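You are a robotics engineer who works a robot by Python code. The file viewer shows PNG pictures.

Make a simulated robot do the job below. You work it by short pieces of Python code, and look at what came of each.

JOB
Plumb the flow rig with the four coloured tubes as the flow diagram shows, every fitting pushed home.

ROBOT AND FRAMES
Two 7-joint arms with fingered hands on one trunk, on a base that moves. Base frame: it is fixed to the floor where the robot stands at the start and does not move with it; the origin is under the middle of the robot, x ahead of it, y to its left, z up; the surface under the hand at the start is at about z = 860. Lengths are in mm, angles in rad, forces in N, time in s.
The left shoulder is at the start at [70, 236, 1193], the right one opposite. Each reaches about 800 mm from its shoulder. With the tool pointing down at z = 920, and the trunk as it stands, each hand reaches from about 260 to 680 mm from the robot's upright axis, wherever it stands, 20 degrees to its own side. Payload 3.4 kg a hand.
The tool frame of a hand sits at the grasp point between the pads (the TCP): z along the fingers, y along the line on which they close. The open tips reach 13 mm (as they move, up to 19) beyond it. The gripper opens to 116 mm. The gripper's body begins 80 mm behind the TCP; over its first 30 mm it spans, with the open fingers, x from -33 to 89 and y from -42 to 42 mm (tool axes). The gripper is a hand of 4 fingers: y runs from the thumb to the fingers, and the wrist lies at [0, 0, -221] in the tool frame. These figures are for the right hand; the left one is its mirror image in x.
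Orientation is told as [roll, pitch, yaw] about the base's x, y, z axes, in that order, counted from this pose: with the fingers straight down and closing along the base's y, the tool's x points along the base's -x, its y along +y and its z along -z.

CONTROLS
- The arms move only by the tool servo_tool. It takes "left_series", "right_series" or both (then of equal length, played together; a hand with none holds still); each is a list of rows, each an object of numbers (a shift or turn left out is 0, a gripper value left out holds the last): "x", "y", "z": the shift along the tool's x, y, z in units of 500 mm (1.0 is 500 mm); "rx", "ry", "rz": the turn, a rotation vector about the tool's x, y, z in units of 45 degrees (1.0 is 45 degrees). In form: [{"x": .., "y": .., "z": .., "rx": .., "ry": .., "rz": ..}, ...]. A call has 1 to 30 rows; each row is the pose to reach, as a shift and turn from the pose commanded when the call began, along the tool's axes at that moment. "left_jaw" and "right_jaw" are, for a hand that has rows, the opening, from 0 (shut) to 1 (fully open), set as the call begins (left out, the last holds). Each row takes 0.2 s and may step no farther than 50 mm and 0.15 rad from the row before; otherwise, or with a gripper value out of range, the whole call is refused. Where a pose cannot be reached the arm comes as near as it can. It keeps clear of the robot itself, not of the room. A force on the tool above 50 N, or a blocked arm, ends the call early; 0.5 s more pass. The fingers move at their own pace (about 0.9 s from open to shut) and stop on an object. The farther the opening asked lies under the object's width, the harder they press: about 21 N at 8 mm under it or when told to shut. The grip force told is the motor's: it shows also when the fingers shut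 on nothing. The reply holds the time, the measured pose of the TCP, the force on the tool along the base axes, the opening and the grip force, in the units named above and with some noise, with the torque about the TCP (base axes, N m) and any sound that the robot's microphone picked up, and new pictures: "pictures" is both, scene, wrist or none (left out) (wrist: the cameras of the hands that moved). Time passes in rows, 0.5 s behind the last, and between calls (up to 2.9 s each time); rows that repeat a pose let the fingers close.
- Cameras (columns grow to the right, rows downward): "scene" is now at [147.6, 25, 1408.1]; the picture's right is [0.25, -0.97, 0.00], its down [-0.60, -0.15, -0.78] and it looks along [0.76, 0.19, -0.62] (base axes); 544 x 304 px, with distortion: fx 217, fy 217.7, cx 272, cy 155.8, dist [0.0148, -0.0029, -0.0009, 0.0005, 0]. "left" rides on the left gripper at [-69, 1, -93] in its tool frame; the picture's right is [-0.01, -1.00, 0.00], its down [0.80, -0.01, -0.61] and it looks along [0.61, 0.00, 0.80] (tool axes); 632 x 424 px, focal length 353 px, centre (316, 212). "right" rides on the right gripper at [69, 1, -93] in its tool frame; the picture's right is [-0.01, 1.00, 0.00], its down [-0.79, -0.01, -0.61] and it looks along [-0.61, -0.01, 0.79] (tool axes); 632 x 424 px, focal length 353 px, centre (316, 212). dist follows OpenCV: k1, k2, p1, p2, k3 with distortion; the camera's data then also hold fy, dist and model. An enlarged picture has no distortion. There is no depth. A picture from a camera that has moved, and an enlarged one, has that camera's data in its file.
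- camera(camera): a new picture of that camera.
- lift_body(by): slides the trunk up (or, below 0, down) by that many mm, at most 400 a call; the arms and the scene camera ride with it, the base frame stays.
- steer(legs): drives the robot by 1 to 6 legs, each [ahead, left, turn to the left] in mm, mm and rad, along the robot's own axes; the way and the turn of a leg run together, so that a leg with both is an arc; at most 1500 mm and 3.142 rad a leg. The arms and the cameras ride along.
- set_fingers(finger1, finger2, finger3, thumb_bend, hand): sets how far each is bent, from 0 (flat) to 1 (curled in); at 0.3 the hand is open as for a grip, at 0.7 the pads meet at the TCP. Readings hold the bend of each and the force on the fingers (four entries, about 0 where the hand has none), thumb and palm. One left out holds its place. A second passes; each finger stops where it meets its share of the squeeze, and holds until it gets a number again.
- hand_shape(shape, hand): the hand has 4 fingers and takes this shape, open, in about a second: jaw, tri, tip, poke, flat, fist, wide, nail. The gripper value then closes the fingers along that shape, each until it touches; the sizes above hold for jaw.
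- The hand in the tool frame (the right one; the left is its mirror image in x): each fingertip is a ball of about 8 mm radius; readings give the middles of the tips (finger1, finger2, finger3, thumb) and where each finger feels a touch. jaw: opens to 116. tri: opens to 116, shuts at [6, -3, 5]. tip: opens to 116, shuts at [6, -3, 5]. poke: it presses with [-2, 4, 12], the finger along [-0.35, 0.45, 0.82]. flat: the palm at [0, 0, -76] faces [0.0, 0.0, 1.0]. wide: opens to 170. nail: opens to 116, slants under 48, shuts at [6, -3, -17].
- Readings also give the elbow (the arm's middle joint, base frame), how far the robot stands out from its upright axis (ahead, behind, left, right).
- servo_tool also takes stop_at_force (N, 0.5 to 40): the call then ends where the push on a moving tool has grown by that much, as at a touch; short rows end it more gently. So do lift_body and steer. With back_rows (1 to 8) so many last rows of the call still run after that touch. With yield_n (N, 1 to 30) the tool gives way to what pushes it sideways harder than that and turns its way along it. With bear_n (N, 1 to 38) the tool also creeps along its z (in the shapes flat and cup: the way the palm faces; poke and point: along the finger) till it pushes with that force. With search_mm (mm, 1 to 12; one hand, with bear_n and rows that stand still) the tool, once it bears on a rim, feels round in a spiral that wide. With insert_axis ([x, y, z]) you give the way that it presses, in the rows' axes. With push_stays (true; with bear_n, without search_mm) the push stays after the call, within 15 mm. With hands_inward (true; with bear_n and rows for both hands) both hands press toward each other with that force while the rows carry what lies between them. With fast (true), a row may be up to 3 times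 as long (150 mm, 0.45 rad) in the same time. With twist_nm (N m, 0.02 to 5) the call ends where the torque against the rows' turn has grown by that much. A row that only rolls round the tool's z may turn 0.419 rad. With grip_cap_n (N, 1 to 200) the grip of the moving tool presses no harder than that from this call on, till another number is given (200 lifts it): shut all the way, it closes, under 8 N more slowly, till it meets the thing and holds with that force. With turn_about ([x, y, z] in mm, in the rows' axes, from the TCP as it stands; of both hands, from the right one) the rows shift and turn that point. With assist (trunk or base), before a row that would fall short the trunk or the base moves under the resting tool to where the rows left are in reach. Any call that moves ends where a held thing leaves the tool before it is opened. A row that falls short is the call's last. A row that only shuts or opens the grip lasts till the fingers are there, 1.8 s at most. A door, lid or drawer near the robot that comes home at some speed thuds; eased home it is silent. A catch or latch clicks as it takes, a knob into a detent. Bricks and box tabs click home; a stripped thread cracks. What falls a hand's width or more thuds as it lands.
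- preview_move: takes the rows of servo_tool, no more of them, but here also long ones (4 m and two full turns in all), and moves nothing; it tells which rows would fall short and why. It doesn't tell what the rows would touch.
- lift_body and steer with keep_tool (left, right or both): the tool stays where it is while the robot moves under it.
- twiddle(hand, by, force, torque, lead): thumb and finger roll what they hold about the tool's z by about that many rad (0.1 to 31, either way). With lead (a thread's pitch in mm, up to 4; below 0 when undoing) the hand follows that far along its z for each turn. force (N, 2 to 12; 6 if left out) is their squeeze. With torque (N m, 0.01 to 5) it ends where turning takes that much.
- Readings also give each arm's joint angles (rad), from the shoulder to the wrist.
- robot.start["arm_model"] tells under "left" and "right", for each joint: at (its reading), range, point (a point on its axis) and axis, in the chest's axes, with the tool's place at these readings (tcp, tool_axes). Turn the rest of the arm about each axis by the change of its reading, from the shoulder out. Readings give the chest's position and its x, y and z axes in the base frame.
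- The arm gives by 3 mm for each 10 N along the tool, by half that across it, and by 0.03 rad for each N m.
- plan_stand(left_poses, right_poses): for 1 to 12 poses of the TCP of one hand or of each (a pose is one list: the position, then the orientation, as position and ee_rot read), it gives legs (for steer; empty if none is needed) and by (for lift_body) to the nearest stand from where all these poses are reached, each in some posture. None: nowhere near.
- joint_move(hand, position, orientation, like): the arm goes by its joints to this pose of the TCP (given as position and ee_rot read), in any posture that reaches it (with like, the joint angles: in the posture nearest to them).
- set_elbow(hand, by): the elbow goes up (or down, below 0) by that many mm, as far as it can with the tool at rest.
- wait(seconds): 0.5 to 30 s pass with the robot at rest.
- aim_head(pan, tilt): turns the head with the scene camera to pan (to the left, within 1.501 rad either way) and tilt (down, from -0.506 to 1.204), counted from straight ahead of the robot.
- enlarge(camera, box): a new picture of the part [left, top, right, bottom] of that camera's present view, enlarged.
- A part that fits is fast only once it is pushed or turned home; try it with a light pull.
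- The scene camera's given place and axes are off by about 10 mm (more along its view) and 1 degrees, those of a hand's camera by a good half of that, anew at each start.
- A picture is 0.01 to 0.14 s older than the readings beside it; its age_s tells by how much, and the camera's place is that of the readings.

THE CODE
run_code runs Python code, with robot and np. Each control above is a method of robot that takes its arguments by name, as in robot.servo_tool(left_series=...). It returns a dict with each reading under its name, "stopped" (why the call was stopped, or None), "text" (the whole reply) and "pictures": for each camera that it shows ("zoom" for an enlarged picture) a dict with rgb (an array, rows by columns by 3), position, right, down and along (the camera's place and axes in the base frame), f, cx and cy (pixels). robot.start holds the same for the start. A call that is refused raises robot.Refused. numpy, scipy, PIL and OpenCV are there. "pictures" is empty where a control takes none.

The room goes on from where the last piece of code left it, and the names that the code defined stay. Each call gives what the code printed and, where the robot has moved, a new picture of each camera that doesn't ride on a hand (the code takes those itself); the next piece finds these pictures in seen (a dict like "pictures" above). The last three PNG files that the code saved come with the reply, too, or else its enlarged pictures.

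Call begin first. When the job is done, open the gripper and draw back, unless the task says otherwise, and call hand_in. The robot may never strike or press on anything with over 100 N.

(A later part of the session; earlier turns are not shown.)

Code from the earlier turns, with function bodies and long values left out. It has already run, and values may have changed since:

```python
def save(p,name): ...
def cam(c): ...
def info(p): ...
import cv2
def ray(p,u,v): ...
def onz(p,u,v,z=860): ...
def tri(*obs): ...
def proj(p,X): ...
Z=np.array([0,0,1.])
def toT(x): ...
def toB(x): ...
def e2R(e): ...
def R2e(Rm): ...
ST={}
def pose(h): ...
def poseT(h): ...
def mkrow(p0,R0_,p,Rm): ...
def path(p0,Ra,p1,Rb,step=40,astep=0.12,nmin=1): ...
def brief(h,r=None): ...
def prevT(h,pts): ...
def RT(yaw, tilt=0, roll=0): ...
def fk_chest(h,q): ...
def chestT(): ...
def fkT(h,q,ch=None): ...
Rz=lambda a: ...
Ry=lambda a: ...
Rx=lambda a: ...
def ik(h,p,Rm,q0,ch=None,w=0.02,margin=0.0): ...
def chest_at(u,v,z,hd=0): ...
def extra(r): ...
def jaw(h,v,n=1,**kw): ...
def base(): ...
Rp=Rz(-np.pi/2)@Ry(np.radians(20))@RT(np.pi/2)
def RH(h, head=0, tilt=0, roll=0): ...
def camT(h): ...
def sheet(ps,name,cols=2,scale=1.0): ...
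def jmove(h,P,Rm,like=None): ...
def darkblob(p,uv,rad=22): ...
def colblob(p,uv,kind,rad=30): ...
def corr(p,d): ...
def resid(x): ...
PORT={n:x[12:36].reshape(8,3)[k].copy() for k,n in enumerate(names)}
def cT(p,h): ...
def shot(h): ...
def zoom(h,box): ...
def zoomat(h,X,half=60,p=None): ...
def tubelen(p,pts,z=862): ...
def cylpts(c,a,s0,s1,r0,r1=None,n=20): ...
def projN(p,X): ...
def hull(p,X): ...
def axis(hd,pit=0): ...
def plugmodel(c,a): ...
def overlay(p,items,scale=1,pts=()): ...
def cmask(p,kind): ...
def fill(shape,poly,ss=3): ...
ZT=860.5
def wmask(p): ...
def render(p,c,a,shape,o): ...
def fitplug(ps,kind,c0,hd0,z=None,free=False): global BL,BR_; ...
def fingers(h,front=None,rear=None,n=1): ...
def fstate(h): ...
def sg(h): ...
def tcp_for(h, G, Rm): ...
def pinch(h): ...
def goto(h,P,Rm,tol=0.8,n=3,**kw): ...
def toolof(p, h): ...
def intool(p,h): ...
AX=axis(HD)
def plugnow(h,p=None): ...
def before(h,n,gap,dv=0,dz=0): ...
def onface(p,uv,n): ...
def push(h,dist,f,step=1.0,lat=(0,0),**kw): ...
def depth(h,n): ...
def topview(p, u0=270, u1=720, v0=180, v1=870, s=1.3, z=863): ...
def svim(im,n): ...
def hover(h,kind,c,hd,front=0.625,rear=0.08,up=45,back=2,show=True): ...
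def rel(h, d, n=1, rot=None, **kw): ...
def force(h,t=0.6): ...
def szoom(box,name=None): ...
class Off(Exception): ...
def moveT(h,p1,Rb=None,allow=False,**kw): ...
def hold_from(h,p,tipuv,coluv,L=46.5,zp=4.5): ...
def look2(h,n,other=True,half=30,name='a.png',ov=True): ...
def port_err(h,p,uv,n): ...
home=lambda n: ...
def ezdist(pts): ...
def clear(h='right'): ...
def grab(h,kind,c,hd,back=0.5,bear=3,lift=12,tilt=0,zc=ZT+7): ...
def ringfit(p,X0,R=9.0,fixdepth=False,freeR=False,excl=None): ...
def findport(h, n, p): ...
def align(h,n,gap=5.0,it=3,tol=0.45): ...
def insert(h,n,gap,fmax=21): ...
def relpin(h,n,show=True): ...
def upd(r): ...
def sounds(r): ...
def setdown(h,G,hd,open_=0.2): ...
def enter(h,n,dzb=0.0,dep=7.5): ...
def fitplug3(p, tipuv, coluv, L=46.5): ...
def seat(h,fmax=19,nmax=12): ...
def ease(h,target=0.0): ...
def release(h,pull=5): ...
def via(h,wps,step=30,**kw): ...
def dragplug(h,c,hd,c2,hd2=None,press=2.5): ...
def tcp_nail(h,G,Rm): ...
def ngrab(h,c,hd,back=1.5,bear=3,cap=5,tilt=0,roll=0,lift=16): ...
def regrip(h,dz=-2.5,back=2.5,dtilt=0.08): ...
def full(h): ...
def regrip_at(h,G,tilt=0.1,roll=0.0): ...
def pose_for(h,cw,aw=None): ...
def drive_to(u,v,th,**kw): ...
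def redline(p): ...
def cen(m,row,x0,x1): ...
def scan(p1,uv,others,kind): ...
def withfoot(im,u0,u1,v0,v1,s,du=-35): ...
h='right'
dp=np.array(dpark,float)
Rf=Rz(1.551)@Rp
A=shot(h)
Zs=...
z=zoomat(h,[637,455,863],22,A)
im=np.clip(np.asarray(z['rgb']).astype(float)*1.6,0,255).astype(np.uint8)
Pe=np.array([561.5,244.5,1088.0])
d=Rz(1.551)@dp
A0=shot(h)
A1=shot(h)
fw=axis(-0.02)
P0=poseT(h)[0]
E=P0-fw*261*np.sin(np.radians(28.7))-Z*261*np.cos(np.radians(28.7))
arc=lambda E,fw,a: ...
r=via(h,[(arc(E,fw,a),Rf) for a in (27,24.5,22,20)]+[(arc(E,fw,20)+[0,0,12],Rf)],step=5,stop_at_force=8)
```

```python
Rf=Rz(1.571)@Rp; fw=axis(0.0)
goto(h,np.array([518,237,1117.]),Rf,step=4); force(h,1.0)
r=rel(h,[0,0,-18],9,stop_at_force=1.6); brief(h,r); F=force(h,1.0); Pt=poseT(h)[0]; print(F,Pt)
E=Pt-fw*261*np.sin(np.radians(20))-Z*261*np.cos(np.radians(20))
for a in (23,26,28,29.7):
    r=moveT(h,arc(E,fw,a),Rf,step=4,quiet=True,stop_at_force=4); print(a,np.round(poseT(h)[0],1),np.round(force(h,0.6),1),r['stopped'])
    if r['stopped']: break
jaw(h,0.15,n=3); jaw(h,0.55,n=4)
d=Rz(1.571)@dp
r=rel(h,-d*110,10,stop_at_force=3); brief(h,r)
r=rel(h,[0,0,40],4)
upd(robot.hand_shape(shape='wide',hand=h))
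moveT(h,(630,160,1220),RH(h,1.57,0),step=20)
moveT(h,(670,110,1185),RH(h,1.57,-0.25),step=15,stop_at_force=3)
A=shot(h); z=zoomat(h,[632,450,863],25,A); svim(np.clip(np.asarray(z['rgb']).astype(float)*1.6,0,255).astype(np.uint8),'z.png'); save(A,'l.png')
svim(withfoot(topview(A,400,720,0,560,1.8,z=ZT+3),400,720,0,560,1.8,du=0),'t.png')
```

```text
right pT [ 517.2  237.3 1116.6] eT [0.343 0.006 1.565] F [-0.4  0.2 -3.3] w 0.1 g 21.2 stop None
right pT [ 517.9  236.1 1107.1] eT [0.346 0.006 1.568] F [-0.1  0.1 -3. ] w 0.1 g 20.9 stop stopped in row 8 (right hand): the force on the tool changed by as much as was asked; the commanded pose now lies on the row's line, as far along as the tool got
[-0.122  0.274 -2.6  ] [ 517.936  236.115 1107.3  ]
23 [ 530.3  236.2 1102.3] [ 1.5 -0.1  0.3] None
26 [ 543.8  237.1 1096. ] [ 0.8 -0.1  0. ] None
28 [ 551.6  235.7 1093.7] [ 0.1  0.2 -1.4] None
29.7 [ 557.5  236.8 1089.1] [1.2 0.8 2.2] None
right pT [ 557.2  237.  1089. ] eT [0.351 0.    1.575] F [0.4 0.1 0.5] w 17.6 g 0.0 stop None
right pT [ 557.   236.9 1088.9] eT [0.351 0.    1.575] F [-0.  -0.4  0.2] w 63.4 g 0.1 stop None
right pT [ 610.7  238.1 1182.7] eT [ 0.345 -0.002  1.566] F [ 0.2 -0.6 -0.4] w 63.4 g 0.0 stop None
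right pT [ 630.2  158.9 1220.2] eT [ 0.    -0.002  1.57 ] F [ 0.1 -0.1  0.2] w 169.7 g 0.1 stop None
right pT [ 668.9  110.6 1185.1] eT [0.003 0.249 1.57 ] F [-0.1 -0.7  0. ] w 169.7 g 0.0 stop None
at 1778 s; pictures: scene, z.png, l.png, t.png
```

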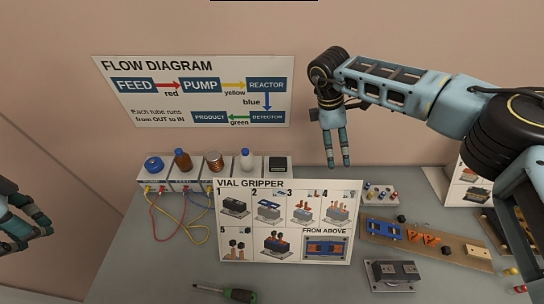

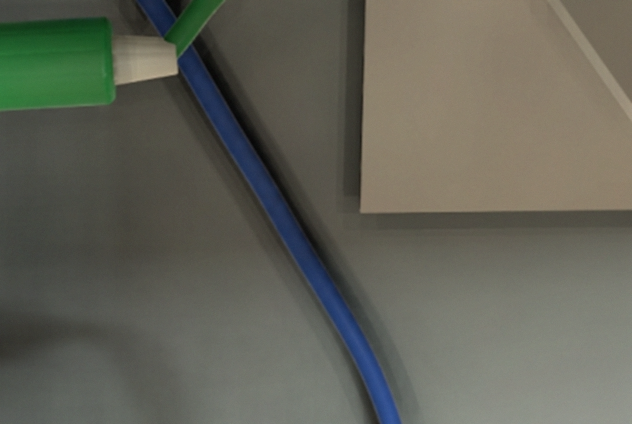

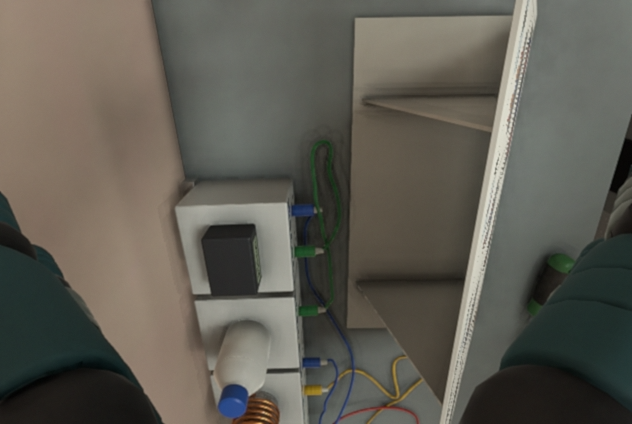

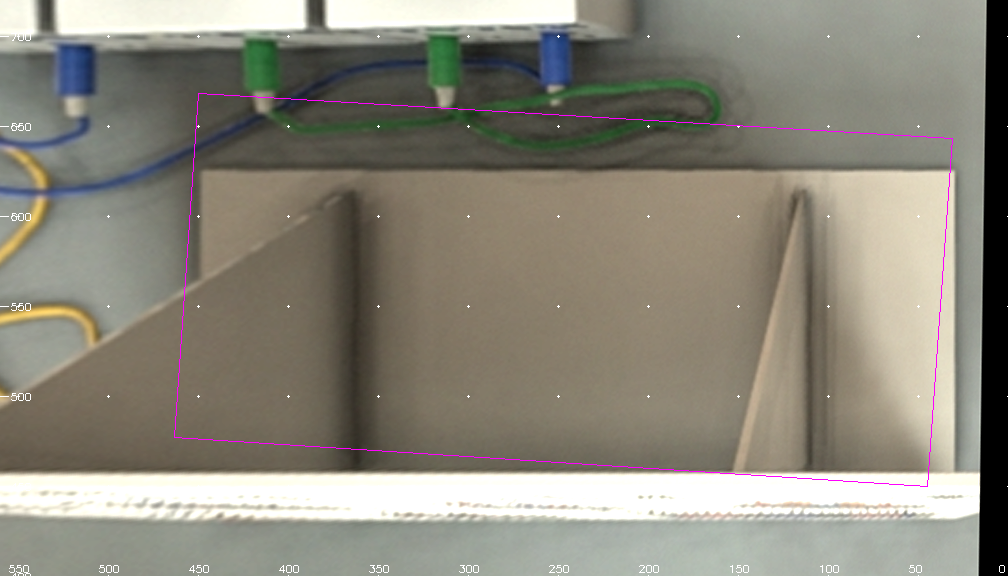

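```python
moveT(h,(600,100,1250),RH(h,1.57,0),step=25)
upd(robot.hand_shape(shape='jaw',hand=h)); jaw(h,1.0,n=4)
moveT(h,(420,-60,1270),RH(h,0.9,0),step=30)
jaw('left',1.0,n=6)
r=upd(robot.steer(legs=[[-110,0,0]])); print(r['stopped']); base(); brief('left'); brief('right')
r=upd(robot.aim_head(pan=0.15,tilt=0.7)); S1=r['pictures']['scene']
Z1=szoom([120,90,400,260])
r=upd(robot.aim_head(pan=-0.45,tilt=0.7)); S2=r['pictures']['scene']
sheet([robot.start['pictures']['scene'],S1,Z1,S2],'a.png',scale=1.3)
```

```text
right pT [ 600.5   97.8 1247.6] eT [-0.003  0.002  1.575] F [-0.1  0.1  0.6] w 169.7 g 0.2 stop None
right pT [ 600.2   98.  1247.8] eT [-0.002  0.002  1.575] F [0.2 0.6 0.2] w 114.4 g 0.0 stop None
right pT [ 421.1  -58.8 1270.6] eT [ 0.004 -0.003  0.904] F [-0.9  0.5 -0.8] w 114.4 g 0.1 stop None
left pT [ 371.7  691.9 1254.3] eT [0.004 0.002 2.334] F [0.1 0.8 0. ] w 116.0 g 0.1 stop None
None
base [-16.9 283.6] 0.002 chest z 1419.8
left pT [ 262.6  691.1 1254.2] eT [0.006 0.002 2.335] F [-0.8 -1.1 -0.1] w 116.0 g 0.2 stop None
right pT [ 311.4  -60.5 1269.7] eT [ 0.006 -0.001  0.902] F [ 0.6  0.2 -0.5] w 114.4 g 0.0 stop None
at 1791 s; pictures: scene, a.png
```

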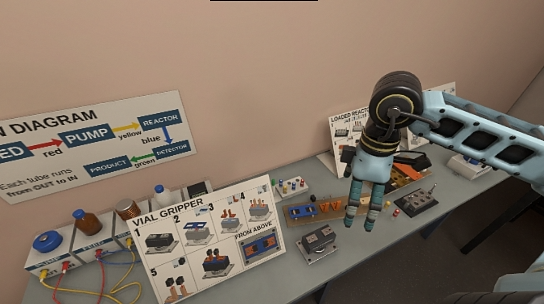

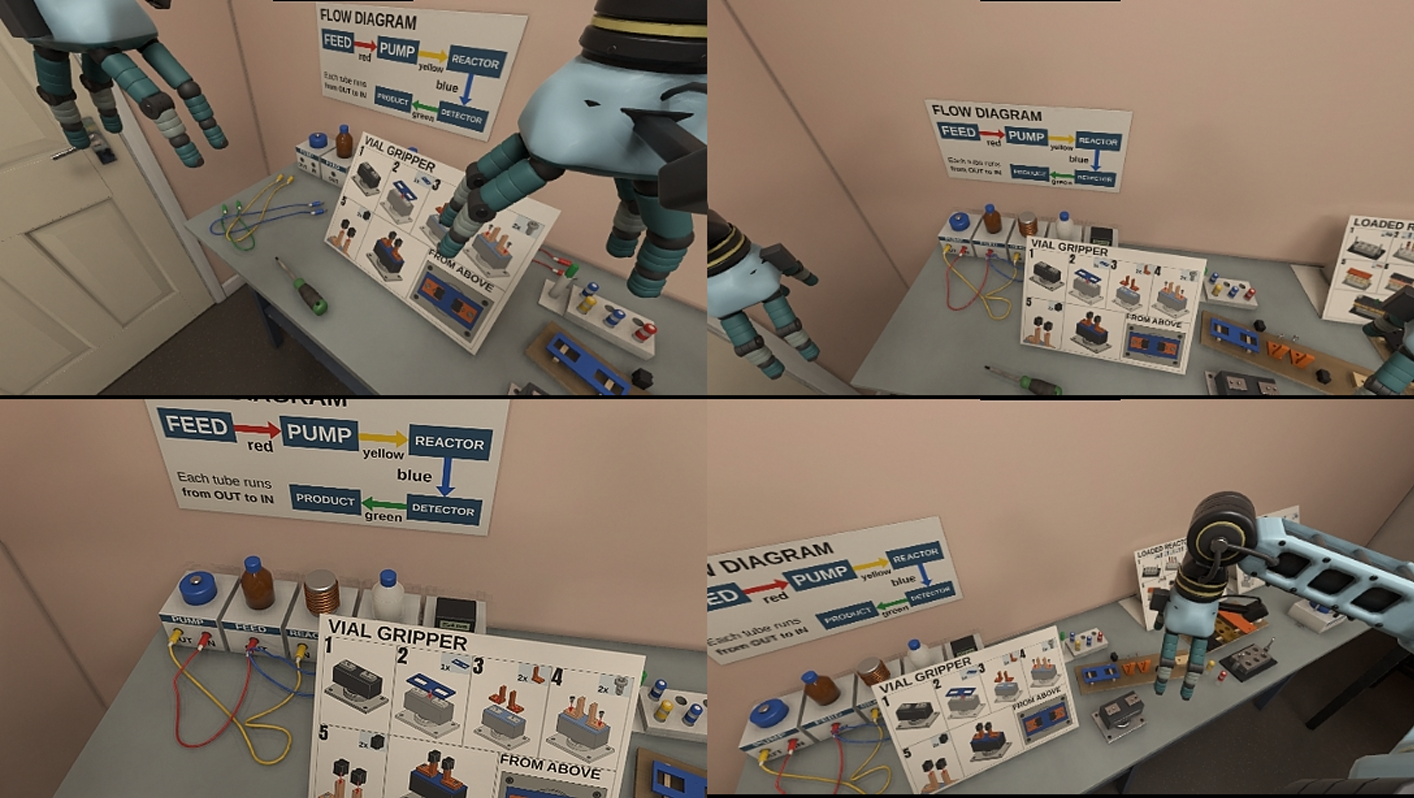

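```python
def gnd(p,u,v,z=ZT):
    K=np.array([[217,0,272],[0,217.7,155.8],[0,0,1.]]); D=np.array([0.0148,-0.0029,-0.0009,0.0005,0])
    x,y=cv2.undistortPoints(np.array([[[u,v]]],float),K,D)[0,0]
    d=np.array(p['along'])+x*np.array(p['right'])+y*np.array(p['down']); o=np.array(p['position'],float)
    return np.round(toT(o+d*(z-o[2])/d[2])[:2],0)
S0=robot.start['pictures']['scene']
print('start',gnd(S0,250,187),gnd(S0,364.6,272.3),'screwdriver tip',gnd(S0,212.5,197.5,ZT+4))
print('now  ',gnd(S1,241.5,263),gnd(S1,368.5,287.7),'screwdriver tip',gnd(S1,213.5,281.5,ZT+4))
```

```text
start [484. 464.] [450.  56.] screwdriver tip [371. 525.]
now   [448. 453.] [436.  32.] screwdriver tip [376. 527.]
at 1791 s; pictures: none, as the robot has not moved
```

Request:
hand_in()

```text
Handed in.
```

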